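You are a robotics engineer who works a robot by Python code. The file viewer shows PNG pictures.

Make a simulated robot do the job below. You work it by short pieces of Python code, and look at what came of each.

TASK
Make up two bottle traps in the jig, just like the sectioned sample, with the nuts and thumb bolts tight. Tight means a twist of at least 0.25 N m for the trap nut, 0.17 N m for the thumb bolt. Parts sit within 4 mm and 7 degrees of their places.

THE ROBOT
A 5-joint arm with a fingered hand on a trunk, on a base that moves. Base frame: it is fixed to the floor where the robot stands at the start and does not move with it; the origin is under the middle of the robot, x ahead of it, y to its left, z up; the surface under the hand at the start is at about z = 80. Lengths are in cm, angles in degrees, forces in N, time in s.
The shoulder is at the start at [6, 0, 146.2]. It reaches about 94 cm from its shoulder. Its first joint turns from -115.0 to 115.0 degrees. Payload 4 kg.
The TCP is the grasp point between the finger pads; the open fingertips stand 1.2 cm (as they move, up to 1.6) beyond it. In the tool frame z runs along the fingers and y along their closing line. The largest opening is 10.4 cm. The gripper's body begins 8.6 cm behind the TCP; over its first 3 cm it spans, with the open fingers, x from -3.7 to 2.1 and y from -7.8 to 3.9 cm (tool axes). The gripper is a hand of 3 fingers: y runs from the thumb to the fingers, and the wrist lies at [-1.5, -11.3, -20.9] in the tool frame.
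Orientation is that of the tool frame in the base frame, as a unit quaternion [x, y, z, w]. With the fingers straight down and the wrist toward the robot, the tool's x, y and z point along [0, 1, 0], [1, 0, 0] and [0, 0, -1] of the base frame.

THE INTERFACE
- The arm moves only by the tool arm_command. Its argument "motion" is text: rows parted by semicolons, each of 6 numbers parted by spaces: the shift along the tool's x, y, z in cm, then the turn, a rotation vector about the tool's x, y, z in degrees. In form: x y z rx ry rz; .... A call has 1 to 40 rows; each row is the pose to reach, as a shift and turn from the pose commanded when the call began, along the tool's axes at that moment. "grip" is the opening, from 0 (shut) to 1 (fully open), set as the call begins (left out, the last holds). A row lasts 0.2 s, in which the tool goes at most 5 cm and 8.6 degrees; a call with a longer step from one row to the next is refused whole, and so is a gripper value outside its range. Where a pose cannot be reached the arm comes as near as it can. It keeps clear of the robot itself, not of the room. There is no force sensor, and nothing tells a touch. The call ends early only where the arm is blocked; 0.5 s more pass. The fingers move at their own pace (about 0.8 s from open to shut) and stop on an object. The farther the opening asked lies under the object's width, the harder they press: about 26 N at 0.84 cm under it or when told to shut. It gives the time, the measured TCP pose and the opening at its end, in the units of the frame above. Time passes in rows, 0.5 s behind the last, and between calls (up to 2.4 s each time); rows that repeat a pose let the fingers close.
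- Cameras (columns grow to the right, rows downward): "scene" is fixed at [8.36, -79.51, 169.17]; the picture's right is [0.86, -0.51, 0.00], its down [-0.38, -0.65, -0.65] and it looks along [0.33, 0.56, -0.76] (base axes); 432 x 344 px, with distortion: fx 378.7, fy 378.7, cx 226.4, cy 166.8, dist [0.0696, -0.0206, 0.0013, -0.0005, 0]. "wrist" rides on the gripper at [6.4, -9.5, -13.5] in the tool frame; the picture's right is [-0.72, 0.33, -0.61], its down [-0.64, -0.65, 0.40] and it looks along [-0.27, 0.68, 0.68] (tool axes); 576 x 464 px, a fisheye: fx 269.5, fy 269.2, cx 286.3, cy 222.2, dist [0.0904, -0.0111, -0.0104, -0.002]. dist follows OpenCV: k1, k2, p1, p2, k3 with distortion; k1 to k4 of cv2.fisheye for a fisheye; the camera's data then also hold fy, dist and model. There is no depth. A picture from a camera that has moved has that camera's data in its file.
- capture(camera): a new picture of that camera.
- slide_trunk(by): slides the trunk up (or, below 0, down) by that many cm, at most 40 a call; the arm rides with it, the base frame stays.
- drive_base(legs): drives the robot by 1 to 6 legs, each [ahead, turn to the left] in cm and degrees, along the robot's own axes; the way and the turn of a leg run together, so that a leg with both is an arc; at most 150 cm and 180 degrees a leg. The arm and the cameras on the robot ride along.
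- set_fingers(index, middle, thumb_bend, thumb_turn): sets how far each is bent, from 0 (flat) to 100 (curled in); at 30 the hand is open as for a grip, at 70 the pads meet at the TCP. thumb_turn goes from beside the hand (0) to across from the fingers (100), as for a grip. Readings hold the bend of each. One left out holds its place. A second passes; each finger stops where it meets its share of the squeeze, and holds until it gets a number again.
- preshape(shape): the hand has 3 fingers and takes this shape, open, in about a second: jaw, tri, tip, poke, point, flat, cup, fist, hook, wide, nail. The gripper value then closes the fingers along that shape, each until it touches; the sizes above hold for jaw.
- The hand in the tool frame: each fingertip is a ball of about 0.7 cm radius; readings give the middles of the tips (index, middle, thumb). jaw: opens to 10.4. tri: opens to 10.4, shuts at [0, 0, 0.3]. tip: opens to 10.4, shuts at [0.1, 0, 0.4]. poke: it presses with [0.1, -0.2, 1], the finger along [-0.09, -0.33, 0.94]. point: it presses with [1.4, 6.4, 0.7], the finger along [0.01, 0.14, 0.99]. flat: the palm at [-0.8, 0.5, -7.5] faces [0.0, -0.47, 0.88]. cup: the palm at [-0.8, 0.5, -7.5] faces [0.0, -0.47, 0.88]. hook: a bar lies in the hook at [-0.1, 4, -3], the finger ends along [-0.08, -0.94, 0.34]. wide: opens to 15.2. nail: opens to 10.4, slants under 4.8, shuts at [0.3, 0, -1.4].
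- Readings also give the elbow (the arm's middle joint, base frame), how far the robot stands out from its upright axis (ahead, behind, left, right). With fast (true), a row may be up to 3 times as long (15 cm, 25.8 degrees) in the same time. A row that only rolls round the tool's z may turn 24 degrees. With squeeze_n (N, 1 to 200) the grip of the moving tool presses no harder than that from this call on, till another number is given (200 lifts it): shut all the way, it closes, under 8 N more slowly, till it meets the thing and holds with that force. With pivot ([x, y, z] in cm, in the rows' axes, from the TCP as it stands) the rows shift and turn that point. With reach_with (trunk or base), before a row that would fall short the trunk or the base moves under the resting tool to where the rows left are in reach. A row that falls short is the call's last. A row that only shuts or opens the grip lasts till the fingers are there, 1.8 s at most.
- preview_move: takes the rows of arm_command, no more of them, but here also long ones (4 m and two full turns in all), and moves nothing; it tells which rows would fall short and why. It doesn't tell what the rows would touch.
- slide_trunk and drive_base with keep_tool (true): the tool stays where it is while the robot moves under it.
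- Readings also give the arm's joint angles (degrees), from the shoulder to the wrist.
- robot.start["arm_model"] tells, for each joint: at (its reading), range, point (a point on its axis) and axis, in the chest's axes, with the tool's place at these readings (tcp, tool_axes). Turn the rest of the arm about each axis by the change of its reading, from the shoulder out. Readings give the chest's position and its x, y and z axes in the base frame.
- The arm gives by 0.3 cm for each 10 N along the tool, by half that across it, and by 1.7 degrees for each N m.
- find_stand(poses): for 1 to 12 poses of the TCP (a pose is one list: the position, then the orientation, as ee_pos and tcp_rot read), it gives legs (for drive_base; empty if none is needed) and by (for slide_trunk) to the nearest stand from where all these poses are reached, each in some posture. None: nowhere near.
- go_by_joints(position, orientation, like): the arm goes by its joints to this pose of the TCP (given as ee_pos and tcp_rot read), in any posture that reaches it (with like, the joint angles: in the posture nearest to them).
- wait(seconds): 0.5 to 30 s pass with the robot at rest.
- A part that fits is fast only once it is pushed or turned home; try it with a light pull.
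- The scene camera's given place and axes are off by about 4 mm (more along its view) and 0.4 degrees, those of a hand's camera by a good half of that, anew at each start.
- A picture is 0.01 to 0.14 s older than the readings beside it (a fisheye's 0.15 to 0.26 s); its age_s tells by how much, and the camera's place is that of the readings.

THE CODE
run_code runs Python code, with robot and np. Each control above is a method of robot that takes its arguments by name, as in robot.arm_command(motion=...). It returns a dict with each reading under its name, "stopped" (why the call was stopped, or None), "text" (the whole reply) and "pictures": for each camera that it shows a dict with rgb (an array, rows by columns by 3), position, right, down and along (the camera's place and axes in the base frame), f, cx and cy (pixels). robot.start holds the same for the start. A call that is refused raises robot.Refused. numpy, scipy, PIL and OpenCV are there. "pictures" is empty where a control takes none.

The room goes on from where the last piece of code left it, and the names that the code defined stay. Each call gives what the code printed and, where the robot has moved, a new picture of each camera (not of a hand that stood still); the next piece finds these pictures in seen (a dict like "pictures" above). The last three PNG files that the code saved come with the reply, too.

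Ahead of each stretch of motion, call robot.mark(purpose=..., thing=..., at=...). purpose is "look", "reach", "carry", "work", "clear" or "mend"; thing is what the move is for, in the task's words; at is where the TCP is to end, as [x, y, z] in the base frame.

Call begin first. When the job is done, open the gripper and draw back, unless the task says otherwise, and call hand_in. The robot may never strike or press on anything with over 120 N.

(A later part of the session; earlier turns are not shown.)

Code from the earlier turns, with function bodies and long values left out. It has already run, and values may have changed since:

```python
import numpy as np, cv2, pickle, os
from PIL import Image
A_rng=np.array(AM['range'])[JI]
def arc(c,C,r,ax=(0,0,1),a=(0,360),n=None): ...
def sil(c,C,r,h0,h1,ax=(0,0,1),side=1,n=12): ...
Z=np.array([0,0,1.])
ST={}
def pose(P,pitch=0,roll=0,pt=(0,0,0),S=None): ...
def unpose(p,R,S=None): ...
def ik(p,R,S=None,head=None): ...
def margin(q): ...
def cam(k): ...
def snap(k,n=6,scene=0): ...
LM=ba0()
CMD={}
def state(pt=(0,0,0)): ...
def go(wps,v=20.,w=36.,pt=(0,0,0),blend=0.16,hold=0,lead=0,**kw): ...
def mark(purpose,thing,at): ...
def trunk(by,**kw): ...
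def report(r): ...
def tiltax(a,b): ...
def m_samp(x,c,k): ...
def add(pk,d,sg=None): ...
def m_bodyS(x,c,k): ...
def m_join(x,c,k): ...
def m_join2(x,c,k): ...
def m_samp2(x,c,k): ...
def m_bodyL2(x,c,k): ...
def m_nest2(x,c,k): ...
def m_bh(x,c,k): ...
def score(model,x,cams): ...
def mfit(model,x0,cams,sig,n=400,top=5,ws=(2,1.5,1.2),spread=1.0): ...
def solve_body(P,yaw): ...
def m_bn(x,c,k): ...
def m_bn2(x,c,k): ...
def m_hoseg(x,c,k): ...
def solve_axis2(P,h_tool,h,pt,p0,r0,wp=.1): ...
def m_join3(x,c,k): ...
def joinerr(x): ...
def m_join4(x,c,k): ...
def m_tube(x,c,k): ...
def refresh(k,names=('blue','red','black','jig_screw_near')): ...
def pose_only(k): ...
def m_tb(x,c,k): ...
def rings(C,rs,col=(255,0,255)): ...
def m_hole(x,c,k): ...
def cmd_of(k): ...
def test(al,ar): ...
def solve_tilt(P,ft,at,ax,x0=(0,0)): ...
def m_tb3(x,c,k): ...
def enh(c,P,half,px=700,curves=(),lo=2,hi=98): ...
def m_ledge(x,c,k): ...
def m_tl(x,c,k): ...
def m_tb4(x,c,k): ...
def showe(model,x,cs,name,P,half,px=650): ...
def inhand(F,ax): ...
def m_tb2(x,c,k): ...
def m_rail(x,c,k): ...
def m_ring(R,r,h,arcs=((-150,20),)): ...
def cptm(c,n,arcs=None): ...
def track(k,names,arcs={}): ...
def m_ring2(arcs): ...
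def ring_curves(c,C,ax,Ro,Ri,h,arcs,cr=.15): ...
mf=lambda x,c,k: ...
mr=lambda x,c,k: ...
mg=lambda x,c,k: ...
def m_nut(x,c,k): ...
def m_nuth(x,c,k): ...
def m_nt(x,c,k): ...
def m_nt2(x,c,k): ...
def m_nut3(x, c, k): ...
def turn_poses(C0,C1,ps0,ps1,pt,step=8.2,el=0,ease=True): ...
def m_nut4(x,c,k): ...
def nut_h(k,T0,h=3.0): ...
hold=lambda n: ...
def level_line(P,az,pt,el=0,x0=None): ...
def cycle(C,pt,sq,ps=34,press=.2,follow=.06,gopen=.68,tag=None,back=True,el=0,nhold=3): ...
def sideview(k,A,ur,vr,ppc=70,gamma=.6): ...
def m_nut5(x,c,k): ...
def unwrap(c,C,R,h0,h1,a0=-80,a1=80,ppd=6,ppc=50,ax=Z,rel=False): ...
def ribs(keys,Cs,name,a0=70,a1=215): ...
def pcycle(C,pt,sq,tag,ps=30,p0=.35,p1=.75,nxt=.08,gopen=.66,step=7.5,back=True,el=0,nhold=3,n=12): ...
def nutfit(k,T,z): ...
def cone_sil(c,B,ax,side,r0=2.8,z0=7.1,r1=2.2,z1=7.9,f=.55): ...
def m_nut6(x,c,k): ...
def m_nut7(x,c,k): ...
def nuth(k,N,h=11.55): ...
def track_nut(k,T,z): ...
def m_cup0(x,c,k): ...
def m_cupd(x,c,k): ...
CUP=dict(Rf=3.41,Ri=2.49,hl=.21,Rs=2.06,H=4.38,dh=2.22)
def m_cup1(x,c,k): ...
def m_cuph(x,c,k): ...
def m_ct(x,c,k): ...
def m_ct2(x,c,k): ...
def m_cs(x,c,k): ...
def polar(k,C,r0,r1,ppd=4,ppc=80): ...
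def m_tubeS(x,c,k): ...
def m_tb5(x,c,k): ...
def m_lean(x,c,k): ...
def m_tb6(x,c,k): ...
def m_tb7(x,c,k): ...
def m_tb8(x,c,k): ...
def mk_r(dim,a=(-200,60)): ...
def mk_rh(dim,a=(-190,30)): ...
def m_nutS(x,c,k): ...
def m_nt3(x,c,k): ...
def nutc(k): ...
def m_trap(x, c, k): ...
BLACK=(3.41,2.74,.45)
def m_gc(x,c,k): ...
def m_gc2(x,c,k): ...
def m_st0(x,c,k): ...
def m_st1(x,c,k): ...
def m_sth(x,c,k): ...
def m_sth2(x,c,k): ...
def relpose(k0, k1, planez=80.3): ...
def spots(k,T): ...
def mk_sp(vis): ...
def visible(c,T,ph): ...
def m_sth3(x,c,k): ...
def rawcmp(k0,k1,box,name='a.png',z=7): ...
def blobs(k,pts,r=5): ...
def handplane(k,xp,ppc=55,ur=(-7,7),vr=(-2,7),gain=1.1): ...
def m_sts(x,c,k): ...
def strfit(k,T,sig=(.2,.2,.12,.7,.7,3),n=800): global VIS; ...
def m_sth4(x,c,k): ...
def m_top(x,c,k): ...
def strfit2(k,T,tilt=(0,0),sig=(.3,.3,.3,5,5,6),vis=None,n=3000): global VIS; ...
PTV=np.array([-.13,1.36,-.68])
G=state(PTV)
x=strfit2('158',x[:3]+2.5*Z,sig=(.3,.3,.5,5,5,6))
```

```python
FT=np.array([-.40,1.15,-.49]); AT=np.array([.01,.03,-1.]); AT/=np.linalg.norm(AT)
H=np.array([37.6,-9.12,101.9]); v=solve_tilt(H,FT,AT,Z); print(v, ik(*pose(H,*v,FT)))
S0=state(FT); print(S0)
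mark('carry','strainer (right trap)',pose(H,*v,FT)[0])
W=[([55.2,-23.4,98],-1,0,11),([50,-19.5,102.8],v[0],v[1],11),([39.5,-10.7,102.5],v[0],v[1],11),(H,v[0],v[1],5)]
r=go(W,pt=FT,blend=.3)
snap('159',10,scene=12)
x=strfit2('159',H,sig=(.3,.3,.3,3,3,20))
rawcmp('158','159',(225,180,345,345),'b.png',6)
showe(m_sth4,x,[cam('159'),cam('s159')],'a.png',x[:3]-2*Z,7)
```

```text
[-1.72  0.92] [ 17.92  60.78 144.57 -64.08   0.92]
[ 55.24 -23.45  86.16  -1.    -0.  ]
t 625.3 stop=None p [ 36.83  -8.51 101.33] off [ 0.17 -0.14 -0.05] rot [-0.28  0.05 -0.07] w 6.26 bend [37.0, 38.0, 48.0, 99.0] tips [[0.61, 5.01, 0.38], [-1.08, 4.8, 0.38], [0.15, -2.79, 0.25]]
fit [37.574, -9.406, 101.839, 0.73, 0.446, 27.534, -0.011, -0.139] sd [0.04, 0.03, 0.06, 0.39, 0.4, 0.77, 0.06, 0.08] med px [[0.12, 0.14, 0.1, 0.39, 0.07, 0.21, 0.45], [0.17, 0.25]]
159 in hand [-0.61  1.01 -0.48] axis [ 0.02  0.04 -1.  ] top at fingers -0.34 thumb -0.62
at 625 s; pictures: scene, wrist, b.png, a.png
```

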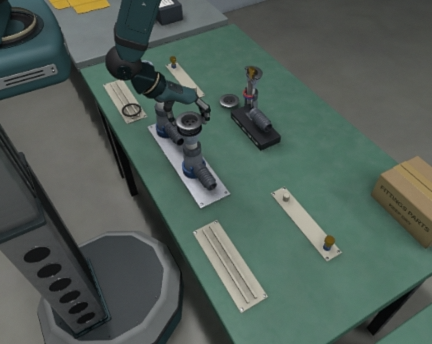

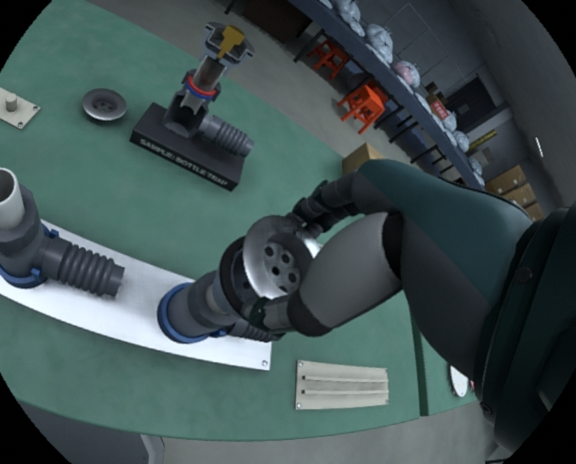

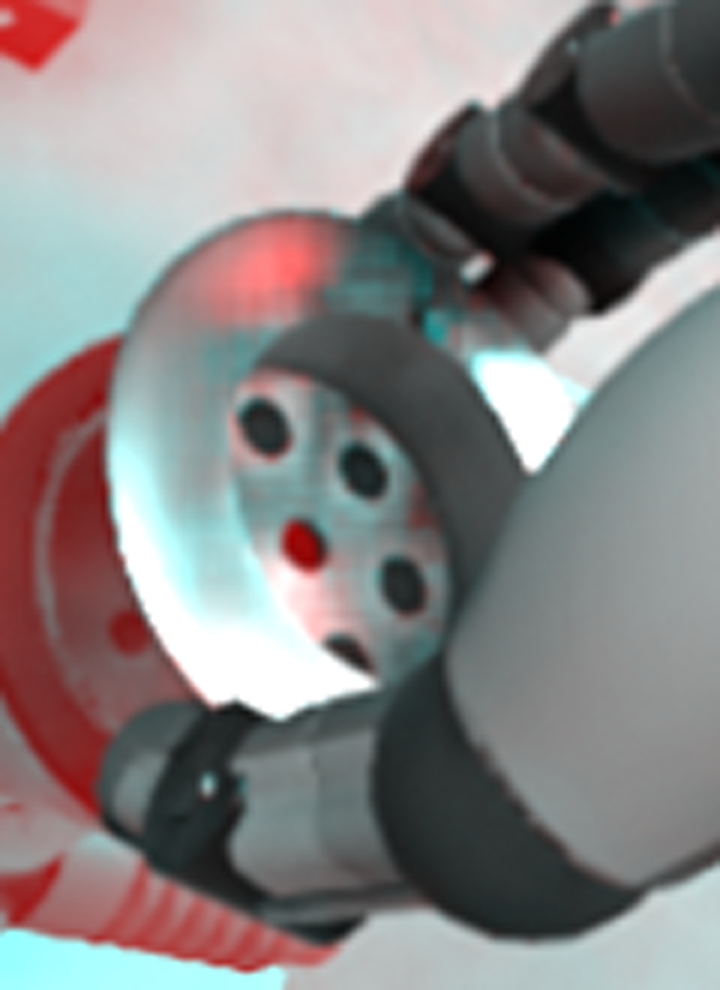

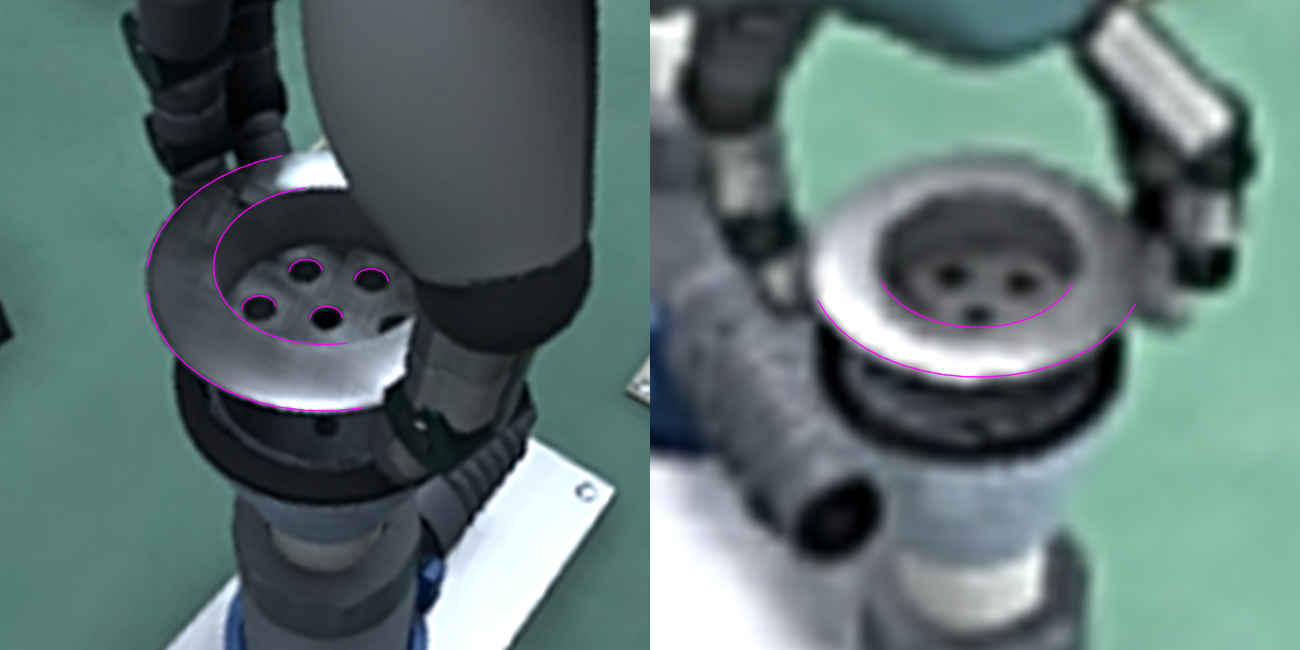

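```python
def m_sg(x,c,k):
    T=np.array(x[:3]); ax=tiltax(x[3],x[4]); F=np.array(x[8:11]); o=m_sth4(x[:8],c,k)
    if c['model']=='radial':
        F=F+[x[6],x[7],0]
        return o+ring_curves(c,F+.23*Z,Z,*BLACK,((-80,80),))+[arc(c,F-CUP['H']*Z,CUP['Rs'],a=(-50,50))]
    return o+ring_curves(c,F+.23*Z,Z,*BLACK,((-90,10),))[:2]+[arc(c,F-CUP['dh']*Z,.3,n=12)]
cs=[cam('159'),cam('s159')]
x0=np.r_[x,37.6,-9.15,98.6]
y=mfit(m_sg,x0,cs,sig=[.05,.05,.05,.5,.5,1,.1,.1,.2,.2,.08],n=800)
print('strainer - cup',y[:3]-y[8:11])
showe(m_sg,y,cs,'a.png',y[:3]-2*Z,5.5,px=750)
```

```text
fit [37.569, -9.408, 101.837, 0.623, 0.389, 27.571, 0.089, -0.111, 37.352, -9.182, 98.666] sd [0.02, 0.02, 0.03, 0.3, 0.28, 0.6, 0.04, 0.06, 0.03, 0.02, 0.05] med px [[0.11, 0.16, 0.1, 0.44, 0.12, 0.15, 0.4, 0.84, 0.64, 0.17], [0.16, 0.53, 0.23, 0.2, 0.25]]
strainer - cup [ 0.22 -0.23  3.17]
at 625 s; pictures: a.png
```

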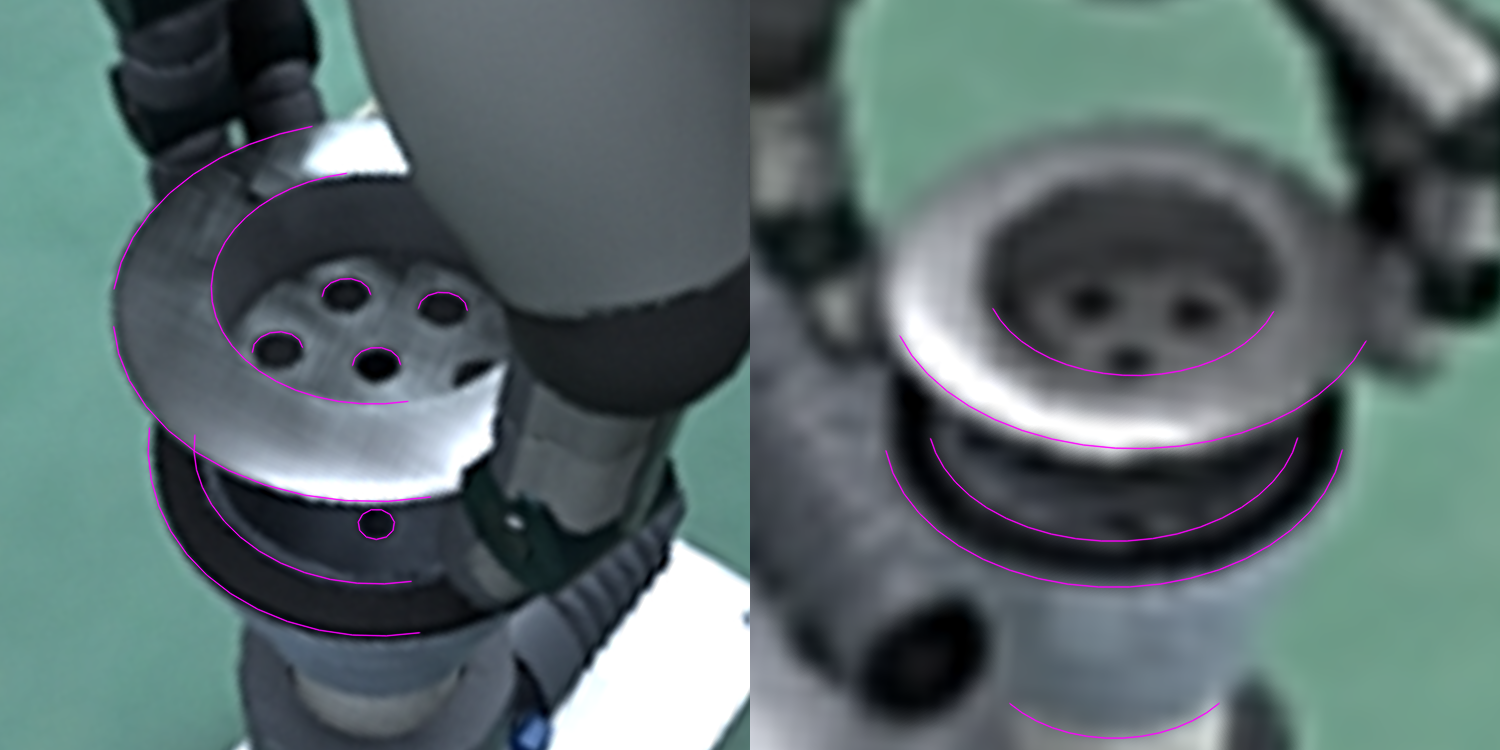

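```python
S0=state(FT); H=S0[:3]+[-.2,.2,-.75]
r=go([(H,*S0[3:])],v=2.5,pt=FT)
snap('160',10,scene=12)
cs=[cam('160'),cam('s160')]; ph=27.5
def m_sg(x,c,k):
    T=np.array(x[:3]); ax=tiltax(x[3],x[4]); F=np.array(x[8:11]); o=m_sth4(x[:8],c,k)
    if c['model']=='radial':
        F=F+[x[6],x[7],0]
        return o+ring_curves(c,F+.23*Z,Z,*BLACK,((-75,75),))[:1]+ring_curves(c,F+.23*Z,Z,*BLACK,((-50,50),))[1:]+[arc(c,F-CUP['H']*Z,CUP['Rs'],a=(-50,50))]
    return o+ring_curves(c,F+.23*Z,Z,*BLACK,((-80,10),))[:1]+[arc(c,F+CUP['hl']*Z,CUP['Ri'],a=(-50,10))]+([arc(c,F-CUP['dh']*Z,.3,n=12)] if HOLE else [])
HOLE=False
y0=y.copy(); y0[:3]+=[-.2,.2,-.75]
y=mfit(m_sg,y0,cs,sig=[.15,.15,.1,.5,.5,1,.1,.1,.15,.15,.06],n=1500)
print('strainer - cup',y[:3]-y[8:11])
showe(m_sg,y,cs,'a.png',y[:3]-2*Z,5.5,px=750)
```

```text
t 627.1 stop=None p [ 36.52  -8.15 100.62] off [ 0.07  0.03 -0.01] rot [-0.12  0.03 -0.29] w 6.26 bend [37.0, 38.0, 48.0, 99.0] tips [[0.61, 5.01, 0.38], [-1.08, 4.8, 0.38], [0.15, -2.79, 0.25]]
fit [37.366, -9.019, 101.009, 0.536, 0.2, 27.596, 0.087, -0.184, 37.4, -9.035, 98.666] sd [0.03, 0.03, 0.04, 0.32, 0.3, 0.62, 0.05, 0.06, 0.04, 0.02, 0.04] med px [[0.06, 0.14, 0.16, 0.52, 0.24, 0.18, 0.43, 0.28, 0.57], [0.3, 0.65, 0.1, 0.38, 0.05]]
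strainer - cup [-0.03  0.02  2.34]
at 627 s; pictures: scene, wrist, a.png
```

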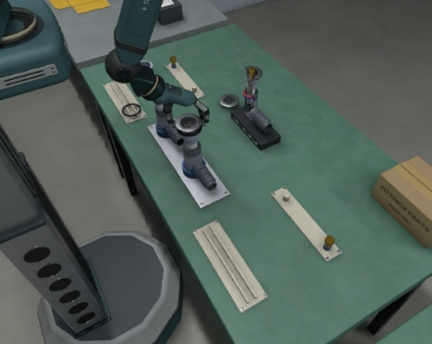

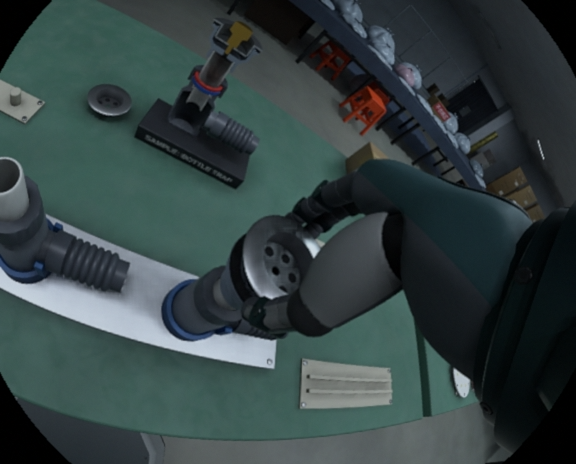

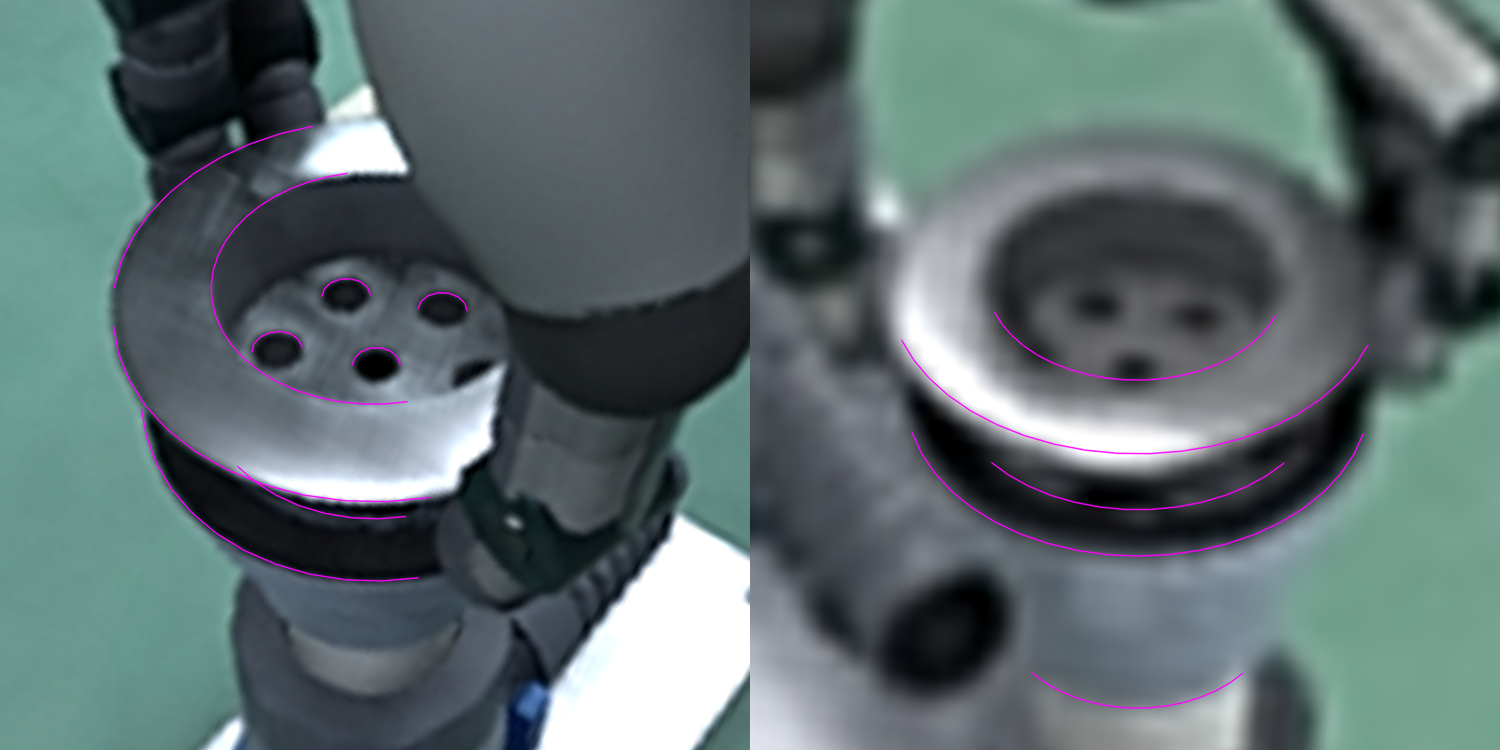

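```python
S0=state(FT); H=S0[:3]+[0.02,0,-.7]
r=go([(H,*S0[3:])],v=2.0,pt=FT)
snap('161',10,scene=12)
cs=[cam('161'),cam('s161')]
def m_sg2(x,c,k):
    T=np.array(x[:3]); ax=tiltax(x[3],x[4]); F=np.array(x[8:11]); o=m_sth4(x[:8],c,k)
    if c['model']=='radial':
        F=F+[x[6],x[7],0]
        return o+ring_curves(c,F+.23*Z,Z,*BLACK,((-65,65),))[:1]+[arc(c,F-CUP['H']*Z,CUP['Rs'],a=(-50,50))]
    return o+ring_curves(c,F+.23*Z,Z,*BLACK,((-65,10),))[:1]
y0=y.copy(); y0[:3]+=[0,0,-.7]
y=mfit(m_sg2,y0,cs,sig=[.15,.15,.15,2,2,1,.1,.1,.15,.15,.06],n=1500)
print('strainer - cup',y[:3]-y[8:11])
showe(m_sg2,y,cs,'a.png',y[:3]-2*Z,5.5,px=750)
rawcmp('160','161',(225,180,345,345),'b.png',6)
```

```text
t 628.2 stop=None p [36.49 -8.34 99.96] off [ 0.02 -0.16  0.03] rot [-0.03  0.09 -0.05] w 6.26 bend [37.0, 38.0, 48.0, 99.0] tips [[0.61, 5.01, 0.38], [-1.08, 4.8, 0.38], [0.15, -2.79, 0.25]]
fit [37.419, -9.022, 100.415, 0.214, 0.448, 27.715, 0.054, -0.228, 37.363, -8.921, 98.665] sd [0.04, 0.03, 0.05, 0.42, 0.39, 0.62, 0.05, 0.06, 0.04, 0.03, 0.05] med px [[0.09, 0.18, 0.06, 0.63, 0.16, 0.21, 0.63, 0.12], [0.24, 0.57, 0.09, 0.15]]
strainer - cup [ 0.06 -0.1   1.75]
at 628 s; pictures: scene, wrist, a.png, b.png
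```

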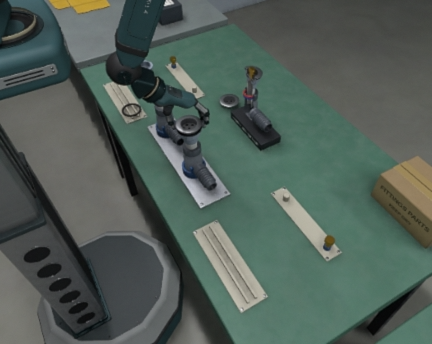

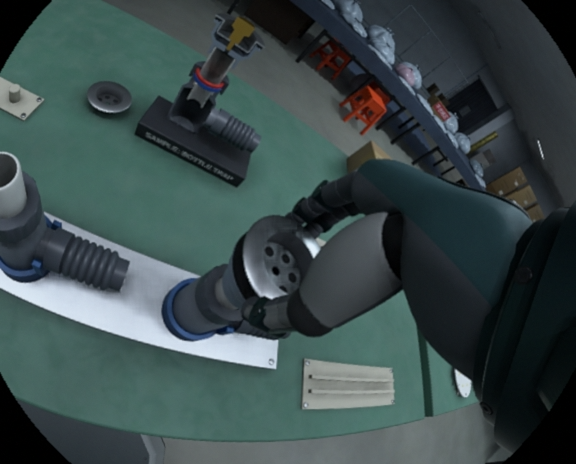

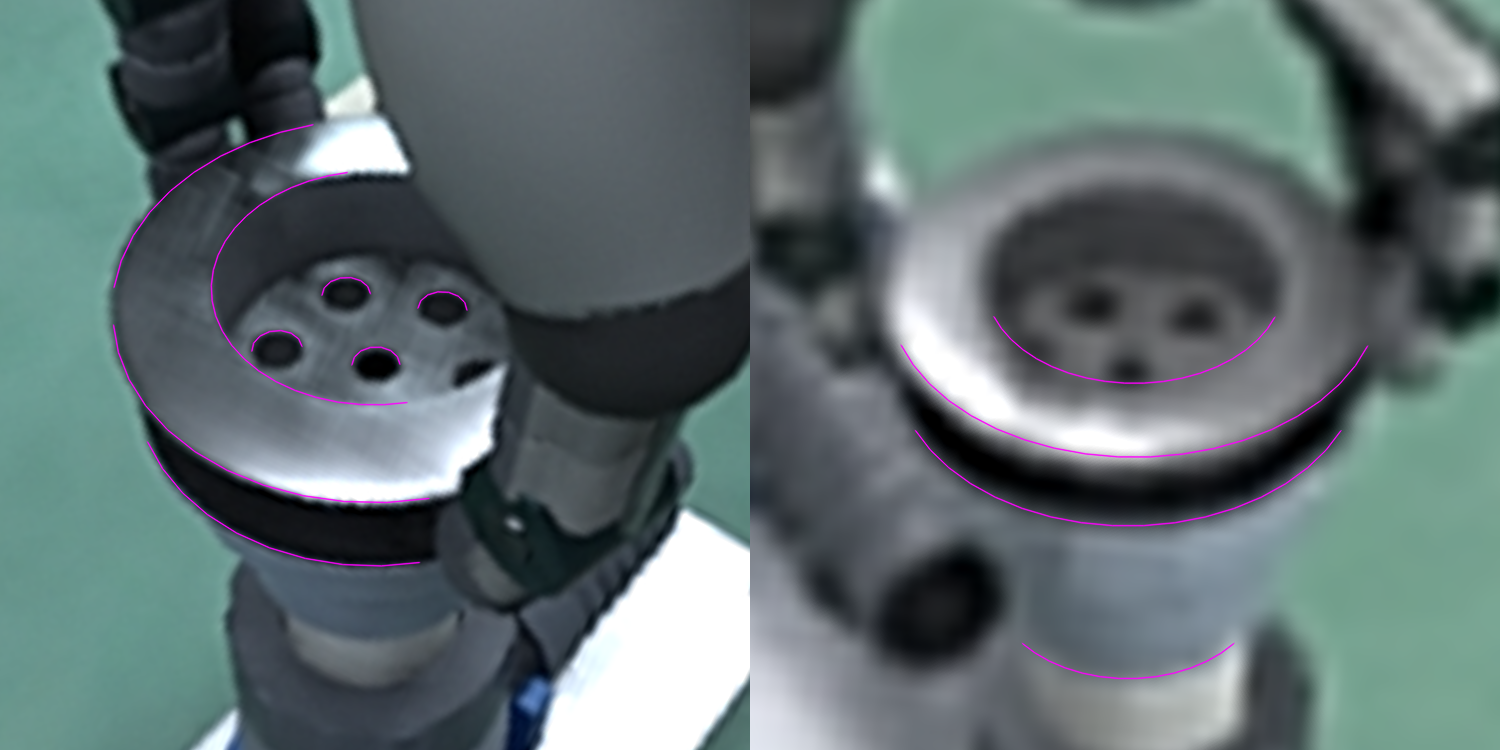

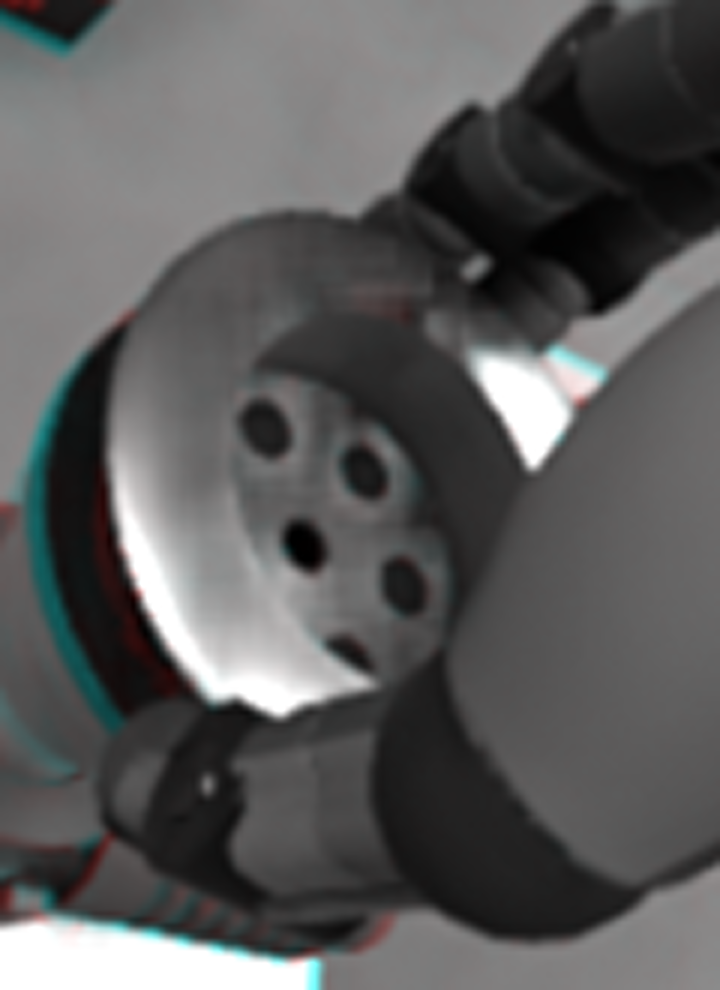

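```python
S0=state(FT); H=S0[:3]+[-0.02,0.04,-.3]
r=go([(H,*S0[3:])],v=2.0,pt=FT)
mark('clear','strainer (right trap)',CMD['p'])
r=robot.set_fingers(index=29,middle=29,thumb_bend=38); report(r)
snap('162',10,scene=12)
cs=[cam('162'),cam('s162')]
y0=y[:8].copy(); y0[2]=99.3
VIS=visible(cs[0],y0[:3],ph)
x=mfit(m_sth4,y0,cs,sig=[.2,.2,.4,5,5,6,.1,.1],n=3000,top=10)
showe(m_sth4,x,cs,'a.png',x[:3]-1*Z,5.5,px=750)
```

```text
t 629.2 stop=None p [36.53 -8.33 99.75] off [ 0.08 -0.19  0.12] rot [-0.03  0.09 -0.1 ] w 6.26 bend [37.0, 38.0, 48.0, 99.0] tips [[0.6, 4.88, 0.39], [-1.19, 4.89, 0.43], [0.15, -2.79, 0.25]]
t 630.5 stop=None p [36.51 -8.28 99.55] off [ 0.06 -0.14 -0.08] rot [-0.03  0.09 -0.1 ] w 8.51 bend [33.0, 30.0, 38.0, 99.0] tips [[0.56, 5.54, 0.36], [-1.06, 5.88, 0.44], [-0.09, -4.4, 0.41]]
fit [37.382, -9.209, 99.269, 0.229, -0.531, 30.673, 0.091, -0.255] sd [0.04, 0.03, 0.06, 0.41, 0.4, 0.75, 0.06, 0.08] med px [[0.13, 0.07, 0.06, 0.17, 0.15, 0.11, 0.37], [0.19, 0.47]]
at 630 s; pictures: scene, wrist, a.png
```

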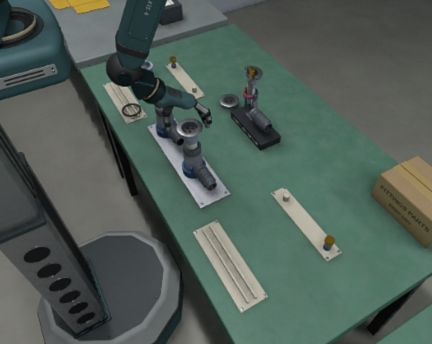

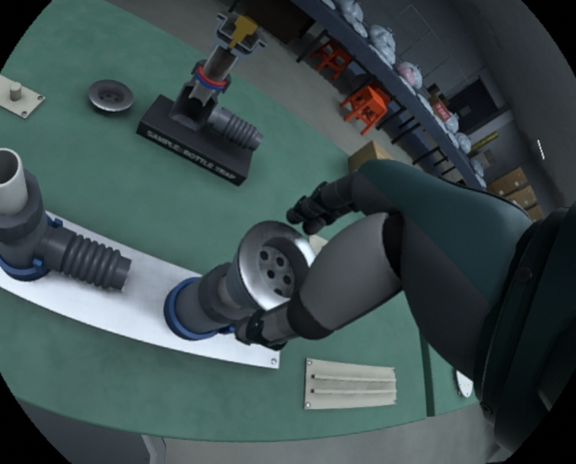

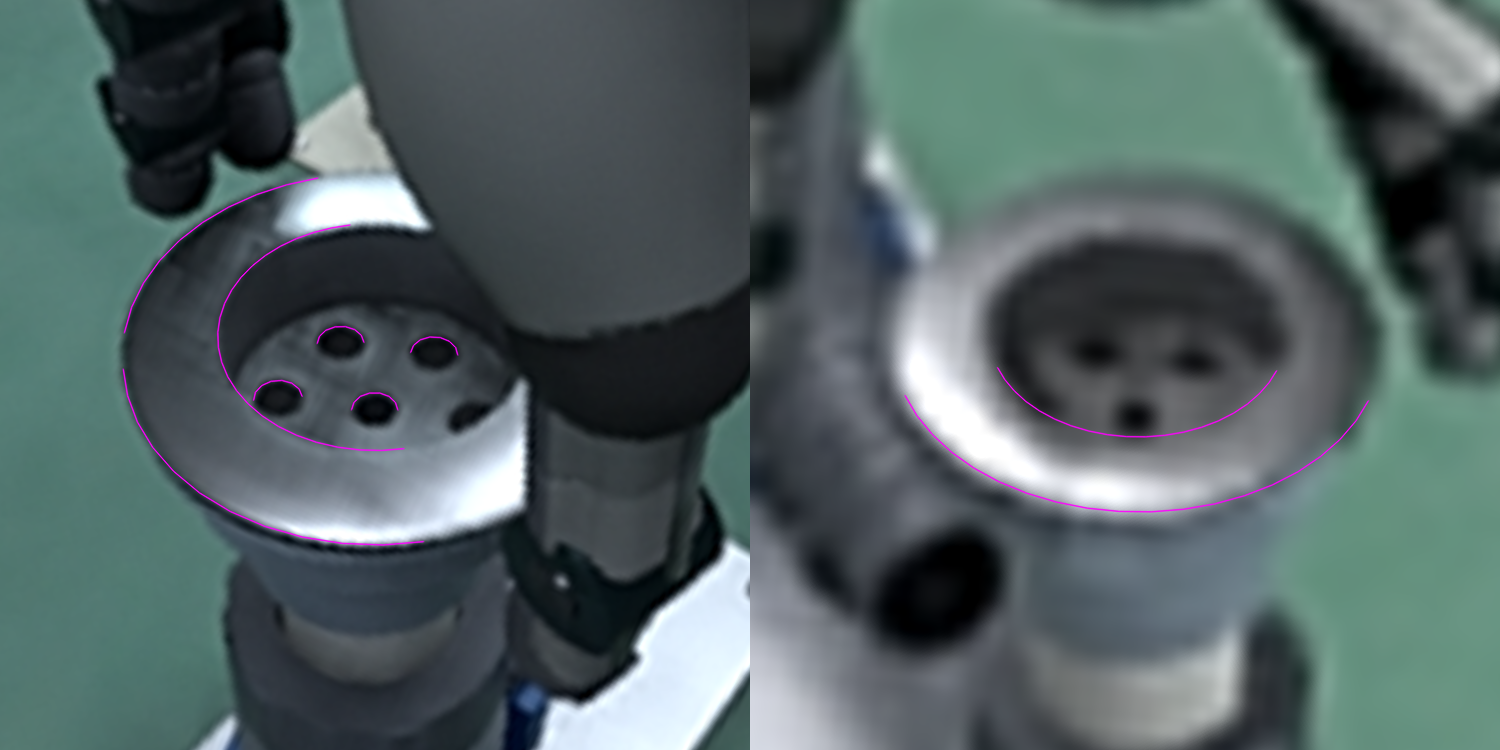

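```python
SR=x[:3].copy(); phR=x[5]
PTB=np.array([-.2,-.1,.35]); B=np.array([55.62,-50.02,84.47])
for p_ in (0,-2,-3,-4,-6):
    q=ik(*pose(B-.55*Z,p_,0,PTB)); print(p_,q,margin(q))
print(A_rng)
for z in (100,101.5,102.5,103.5):
    for ps in (-30,0,30):
        C=np.array([37.45,-9.15,z]); a0=unpose(*pose(C,0,0,PTB))[0]; v=level_line(C,a0+ps,PTB); P_,R_=pose(C,*v,PTB); print(z,ps,v,round(margin(ik(P_,R_)),1),'tilt',np.round(np.degrees(np.arcsin(R_[2,0])),1))
im1=enh(cam('s162'),B-1.5*Z,4,600)[1]
smp=np.array([64,.85,100]); im2=enh(cam('162'),smp,5,600)[1]
Image.fromarray(np.hstack([im1,im2])).save('a.png')
print({k:v for k,v in LM.items() if 'b' in k.lower()})
```

```text
0 [ 46.2  114.05  15.8   13.15   0.  ] 13.801304953005559
-2 [ 46.2  109.89  25.13   5.98   0.  ] 23.126738810380946
-3 [ 46.2  108.91  27.66   3.43   0.  ] 25.660086509530903
-4 [ 46.2  108.16  29.74   1.1    0.  ] 27.73932191721764
-6 [ 46.2  107.11  33.05  -3.16   0.  ] 31.05305234058101
[[-112.  112.]
 [ -18.  155.]
 [   2.  147.]
 [-115.  115.]
 [-172.  172.]]
100 -30 [-5.31 34.13] 4.6 tilt 22.2
100 0 [ 0. -0.] 5.5 tilt 0.0
100 30 [ -5.01 -33.22] 4.7 tilt -21.5
101.5 -30 [-5.31 34.13] 2.5 tilt 22.2
101.5 0 [ 0. -0.] 3.6 tilt 0.0
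101.5 30 [ -5.01 -33.22] 2.7 tilt -21.5
102.5 -30 [-5.31 34.13] 1.1 tilt 22.2
102.5 0 [ 0. -0.] 2.4 tilt 0.0
102.5 30 [ -5.01 -33.22] 1.4 tilt -21.5
103.5 -30 [-5.31 34.13] -0.2 tilt 22.2
103.5 0 [ 0. -0.] 1.3 tilt 0.0
103.5 30 [ -5.01 -33.22] 0.1 tilt -21.5
{'ringb_screw_nl': array([ 27.95, -28.71,  80.41]), 'ringb_screw_nr': array([ 27.92, -52.46,  80.42]), 'ringb_screw_fr': array([ 34.35, -52.41,  80.42]), 'tubeb_screw_nl': array([ 53.75, -28.7 ,  80.4 ]), 'blue': array([ 31.12, -41.14,  81.33]), 'body_top': array([ 45.72, -31.4 ,  89.59]), 'tube_top': array([ 55.6 , -32.11,  89.78]), 'bolt_top': array([ 55.66, -50.04,  84.45]), 'samp_bot_r': array([ 60.17, -12.03,  80.28]), 'black': array([ 31.14, -32.87,  81.4 ]), 'tubeb_screw_fl': array([ 57.46, -28.7 ,  80.45]), 'tubeb_screw_nr': array([ 53.72, -52.37,  80.41]), 'ringb_screw_fl': array([ 34.34, -28.68,  80.4 ]), 'samp_bot_l': array([60.12,  6.63, 80.28]), 'samp_top_br': array([ 68.15, -12.07,  82.8 ]), 'samp_top_bl': array([68.18,  6.69, 82.8 ]), 'tubebL_screw_nr': array([53.89, 22.49, 80.38]), 'tubebL_screw_fr': array([57.62, 22.45, 80.41]), 'blueL': array([31.27, 34.97, 81.35]), 'blackL': array([31.25, 26.69, 81.3 ]), 'boltL_top': array([55.83, 44.07, 84.5 ]), 'bodyL_top': array([41.88, 25.44, 89.77])}
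at 630 s; pictures: a.png
```

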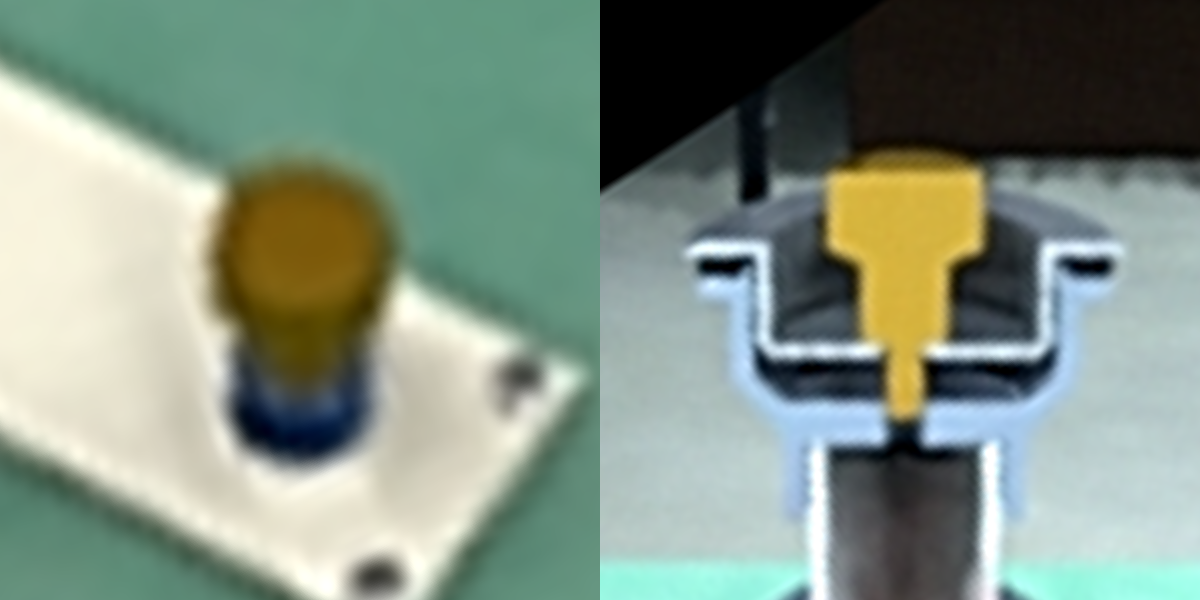

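```python
S0=state(PTB); print(S0)
mark('clear','strainer (right trap)',CMD['p']+2.8*Z)
r=go([(S0[:3]+2.8*Z,0,0)],v=8,pt=PTB)
HB=B-.55*Z+3.0*Z
mark('reach','thumb bolt (right trap)',pose(B-.55*Z,0,0,PTB)[0])
r=go([([43,-22,102],0,0),([53,-44,93],0,0),(HB,0,0,12)],v=22,pt=PTB,blend=.25,grip=.46,squeeze_n=12)
print(ST['shape'])
snap('163',10,scene=12)
showe(None,None,[cam('163'),cam('s163')],'a.png',B-.5*Z,5,px=700)
```

```text
[36.3  -8.29 99.27 -1.72  0.91]
t 631.8 stop=None p [ 36.49  -8.41 102.47] off [ 0.03 -0.28  0.05] rot [-0.16  0.02 -0.2 ] w 9.30 bend [31.0, 28.0, 36.0, 98.0] tips [[0.63, 5.8, 0.28], [-1.02, 6.21, 0.46], [-0.15, -5.0, 0.36]]
t 636.2 stop=None p [ 55.94 -50.05  87.1 ] off [ 0.11 -0.1  -0.17] rot [ 0.11  0.04 -0.01] w 4.80 bend [52.0, 52.0, 51.0, 100.0] tips [[0.55, 3.01, 0.36], [-1.15, 3.12, 0.43], [0.03, -3.24, 0.31]]
jaw
at 636 s; pictures: scene, wrist, a.png
```

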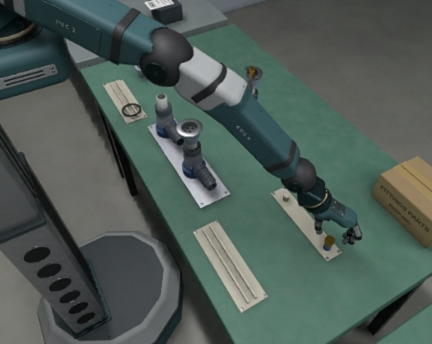

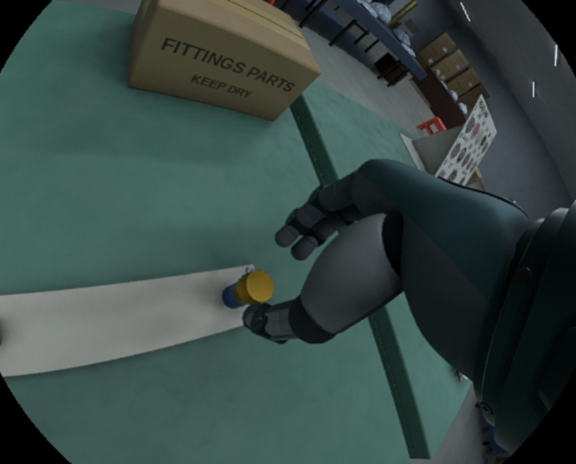

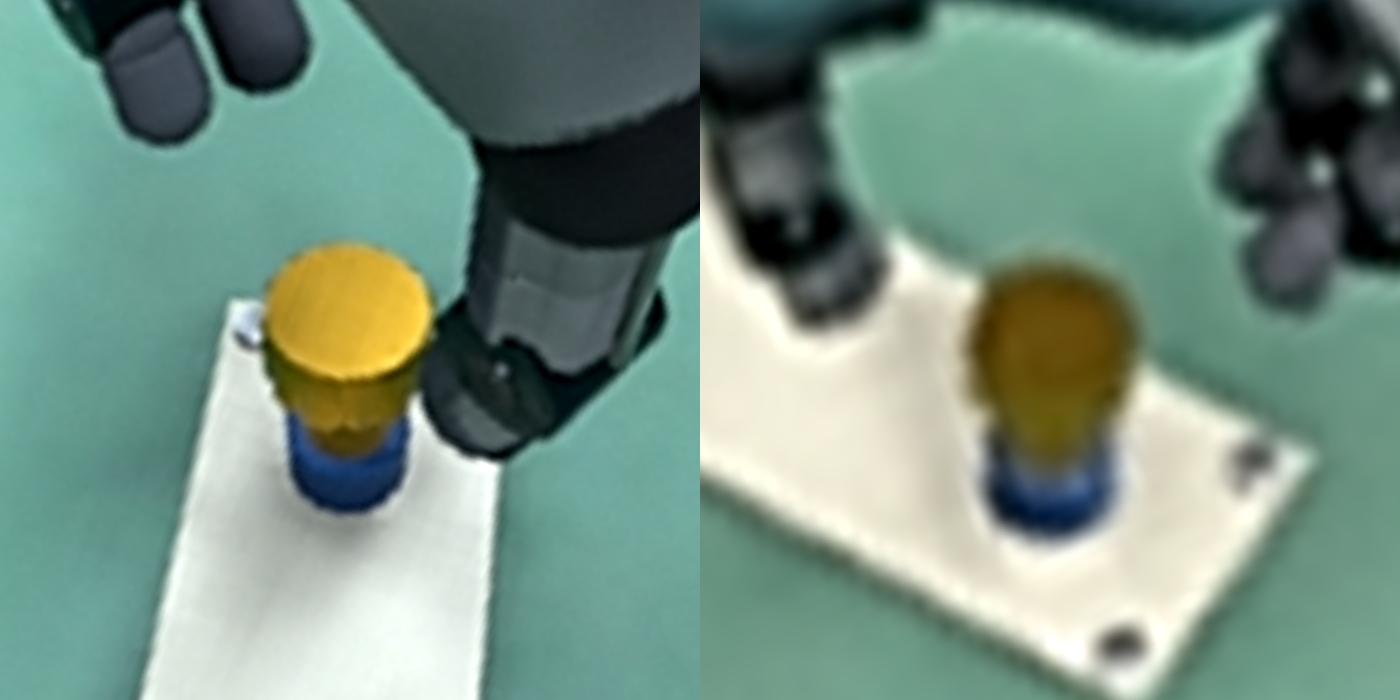

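```python
def m_b0(x,c,k):
    T=np.array(x[:3]); R=x[3]; h=x[4]
    if c['model']=='radial':
        T=T+[x[5],x[6],0]; return [arc(c,T,R,a=(80,280)),sil(c,T,R,-h+.2,-.1,side=1,n=4),sil(c,T,R,-h+.2,-.1,side=-1,n=4),arc(c,np.r_[T[:2],80.4],x[7],a=(-80,80))]
    return [arc(c,T,R,a=(-240,60)),arc(c,T-h*Z,R,a=(-70,70)),sil(c,T,R,-h+.2,-.2,side=-1,n=5),arc(c,np.r_[T[:2],80.4],x[7],a=(-80,80))]
cs=[cam('163'),cam('s163')]
xb=mfit(m_b0,np.r_[B,1.33,1.35,0,0,1.1],cs,sig=[.2,.2,.1,.05,.15,.12,.12,.1],n=1500)
showe(m_b0,xb,cs,'a.png',B-1.5*Z,3.2,px=750)
Image.fromarray(enh(cs[0],B-.7*Z,2.0,900)[1]).save('b.png')
print(ST['R'].T@(xb[:3]-ST['p']))
```

```text
fit [55.677, -50.216, 84.526, 1.237, 1.248, -0.108, 0.134, 0.97] sd [0.01, 0.03, 0.05, 0.01, 0.06, 0.04, 0.05, 0.02] med px [[0.21, 0.62, 0.02, 0.04], [0.18, 0.27, 0.18, 0.15]]
[-0.31 -0.06  2.57]
at 636 s; pictures: a.png, b.png
```

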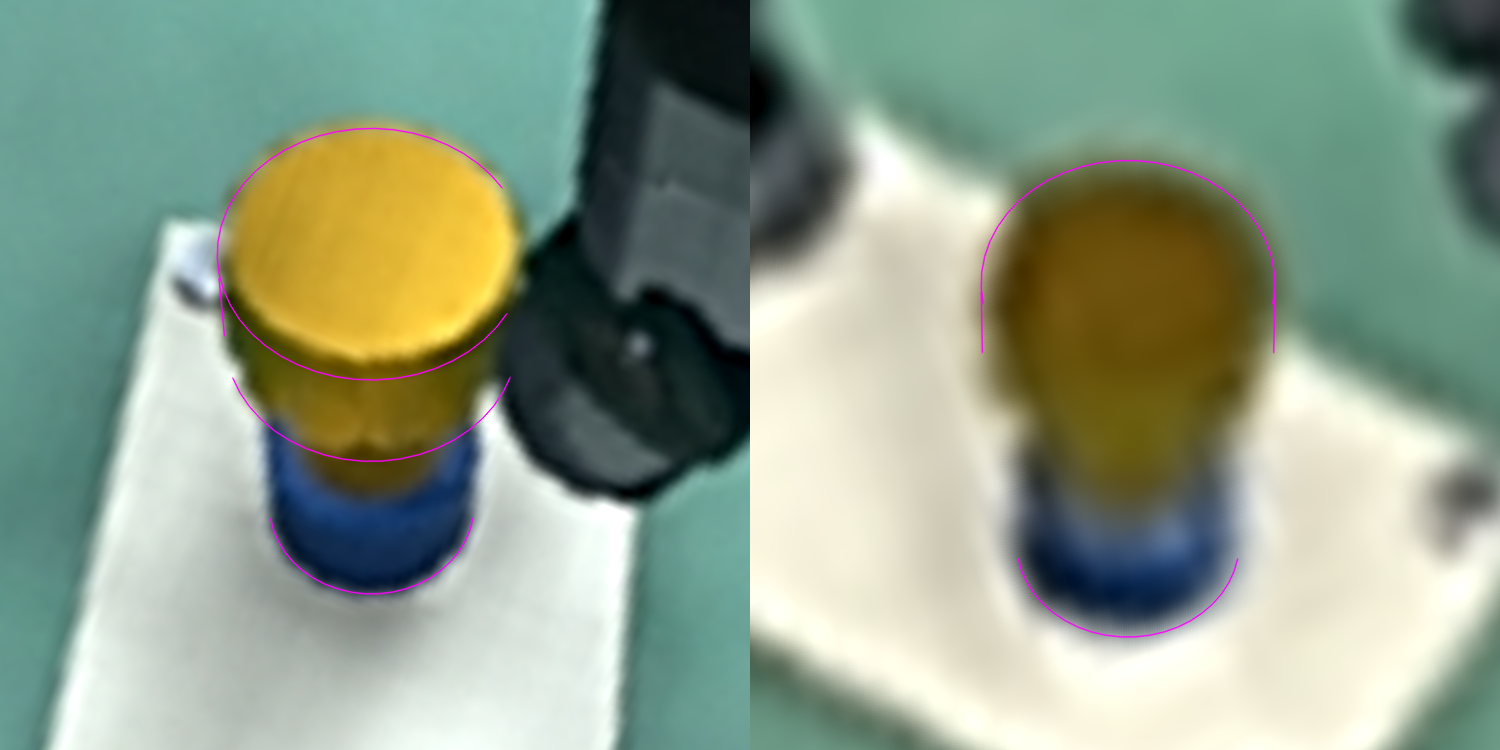

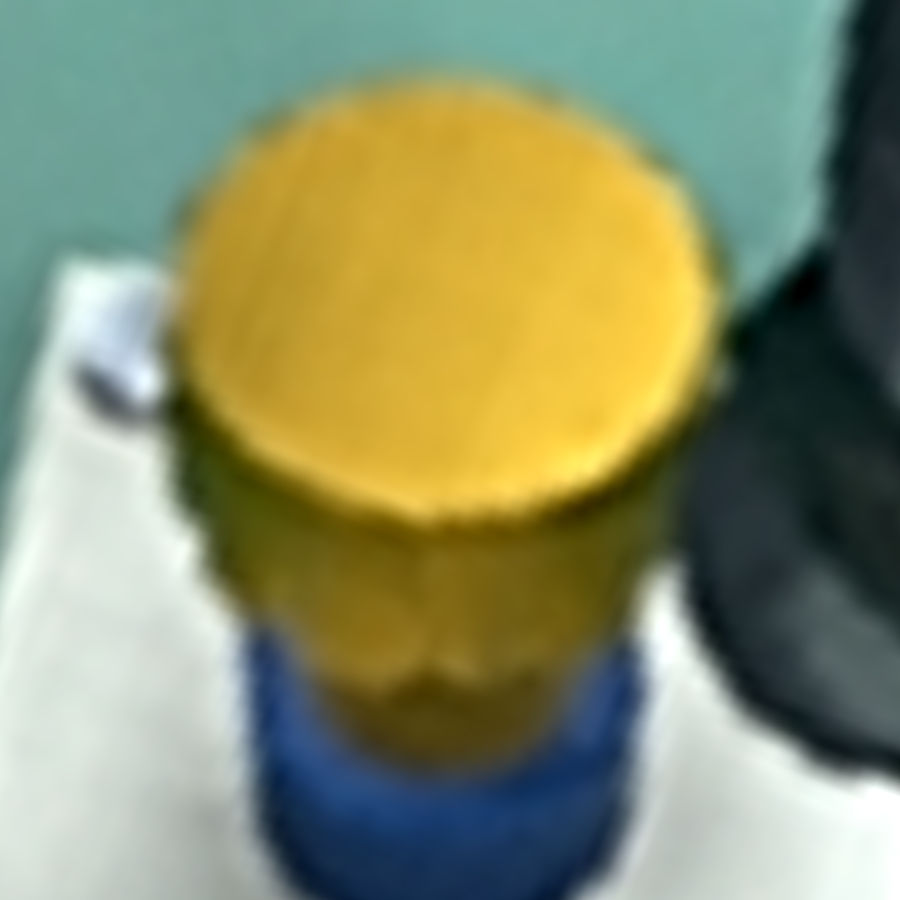

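```python
r=trunk(-2.8)
snap('164',8,scene=8)
def m_b1(x,c,k):
    T=np.array(x[:3]); ax=tiltax(x[3],x[4]); R=1.25
    if c['model']=='radial':
        T=T+[x[5],x[6],0]; return [arc(c,T,R,ax,(80,280)),sil(c,T,R,-1.1,-.1,ax,1,4),sil(c,T,R,-1.1,-.1,ax,-1,4)]
    return [arc(c,T-.05*ax,R-.03,ax,(-230,40)),arc(c,T-1.25*ax,R,ax,(-70,30)),sil(c,T,R,-1.1,-.2,ax,-1,5)]
cs=[cam('164'),cam('s164')]
xb=mfit(m_b1,np.r_[xb[:3],0,0,-.1,.1],cs,sig=[.15,.15,.05,1,1,.12,.12],n=800)
print(ST['R'].T@(xb[:3]-ST['p']))
showe(m_b1,xb,cs,'a.png',B-1.0*Z,4,px=700)
```

```text
t 637.2 stop=None p [ 55.94 -49.94  84.28] off [ 0.11  0.01 -0.19] rot [ 0.11  0.04 -0.01] w 4.80 bend [52.0, 52.0, 51.0, 100.0] tips [[0.55, 3.01, 0.36], [-1.15, 3.12, 0.43], [0.03, -3.24, 0.31]]
fit [55.648, -50.241, 84.511, 0.085, -1.207, -0.132, 0.116] sd [0.02, 0.04, 0.04, 0.91, 0.86, 0.05, 0.06] med px [[0.61, 0.38, 0.07], [0.12, 0.36, 0.24]]
[-0.42  0.02 -0.23]
at 637 s; pictures: scene, wrist, a.png
```

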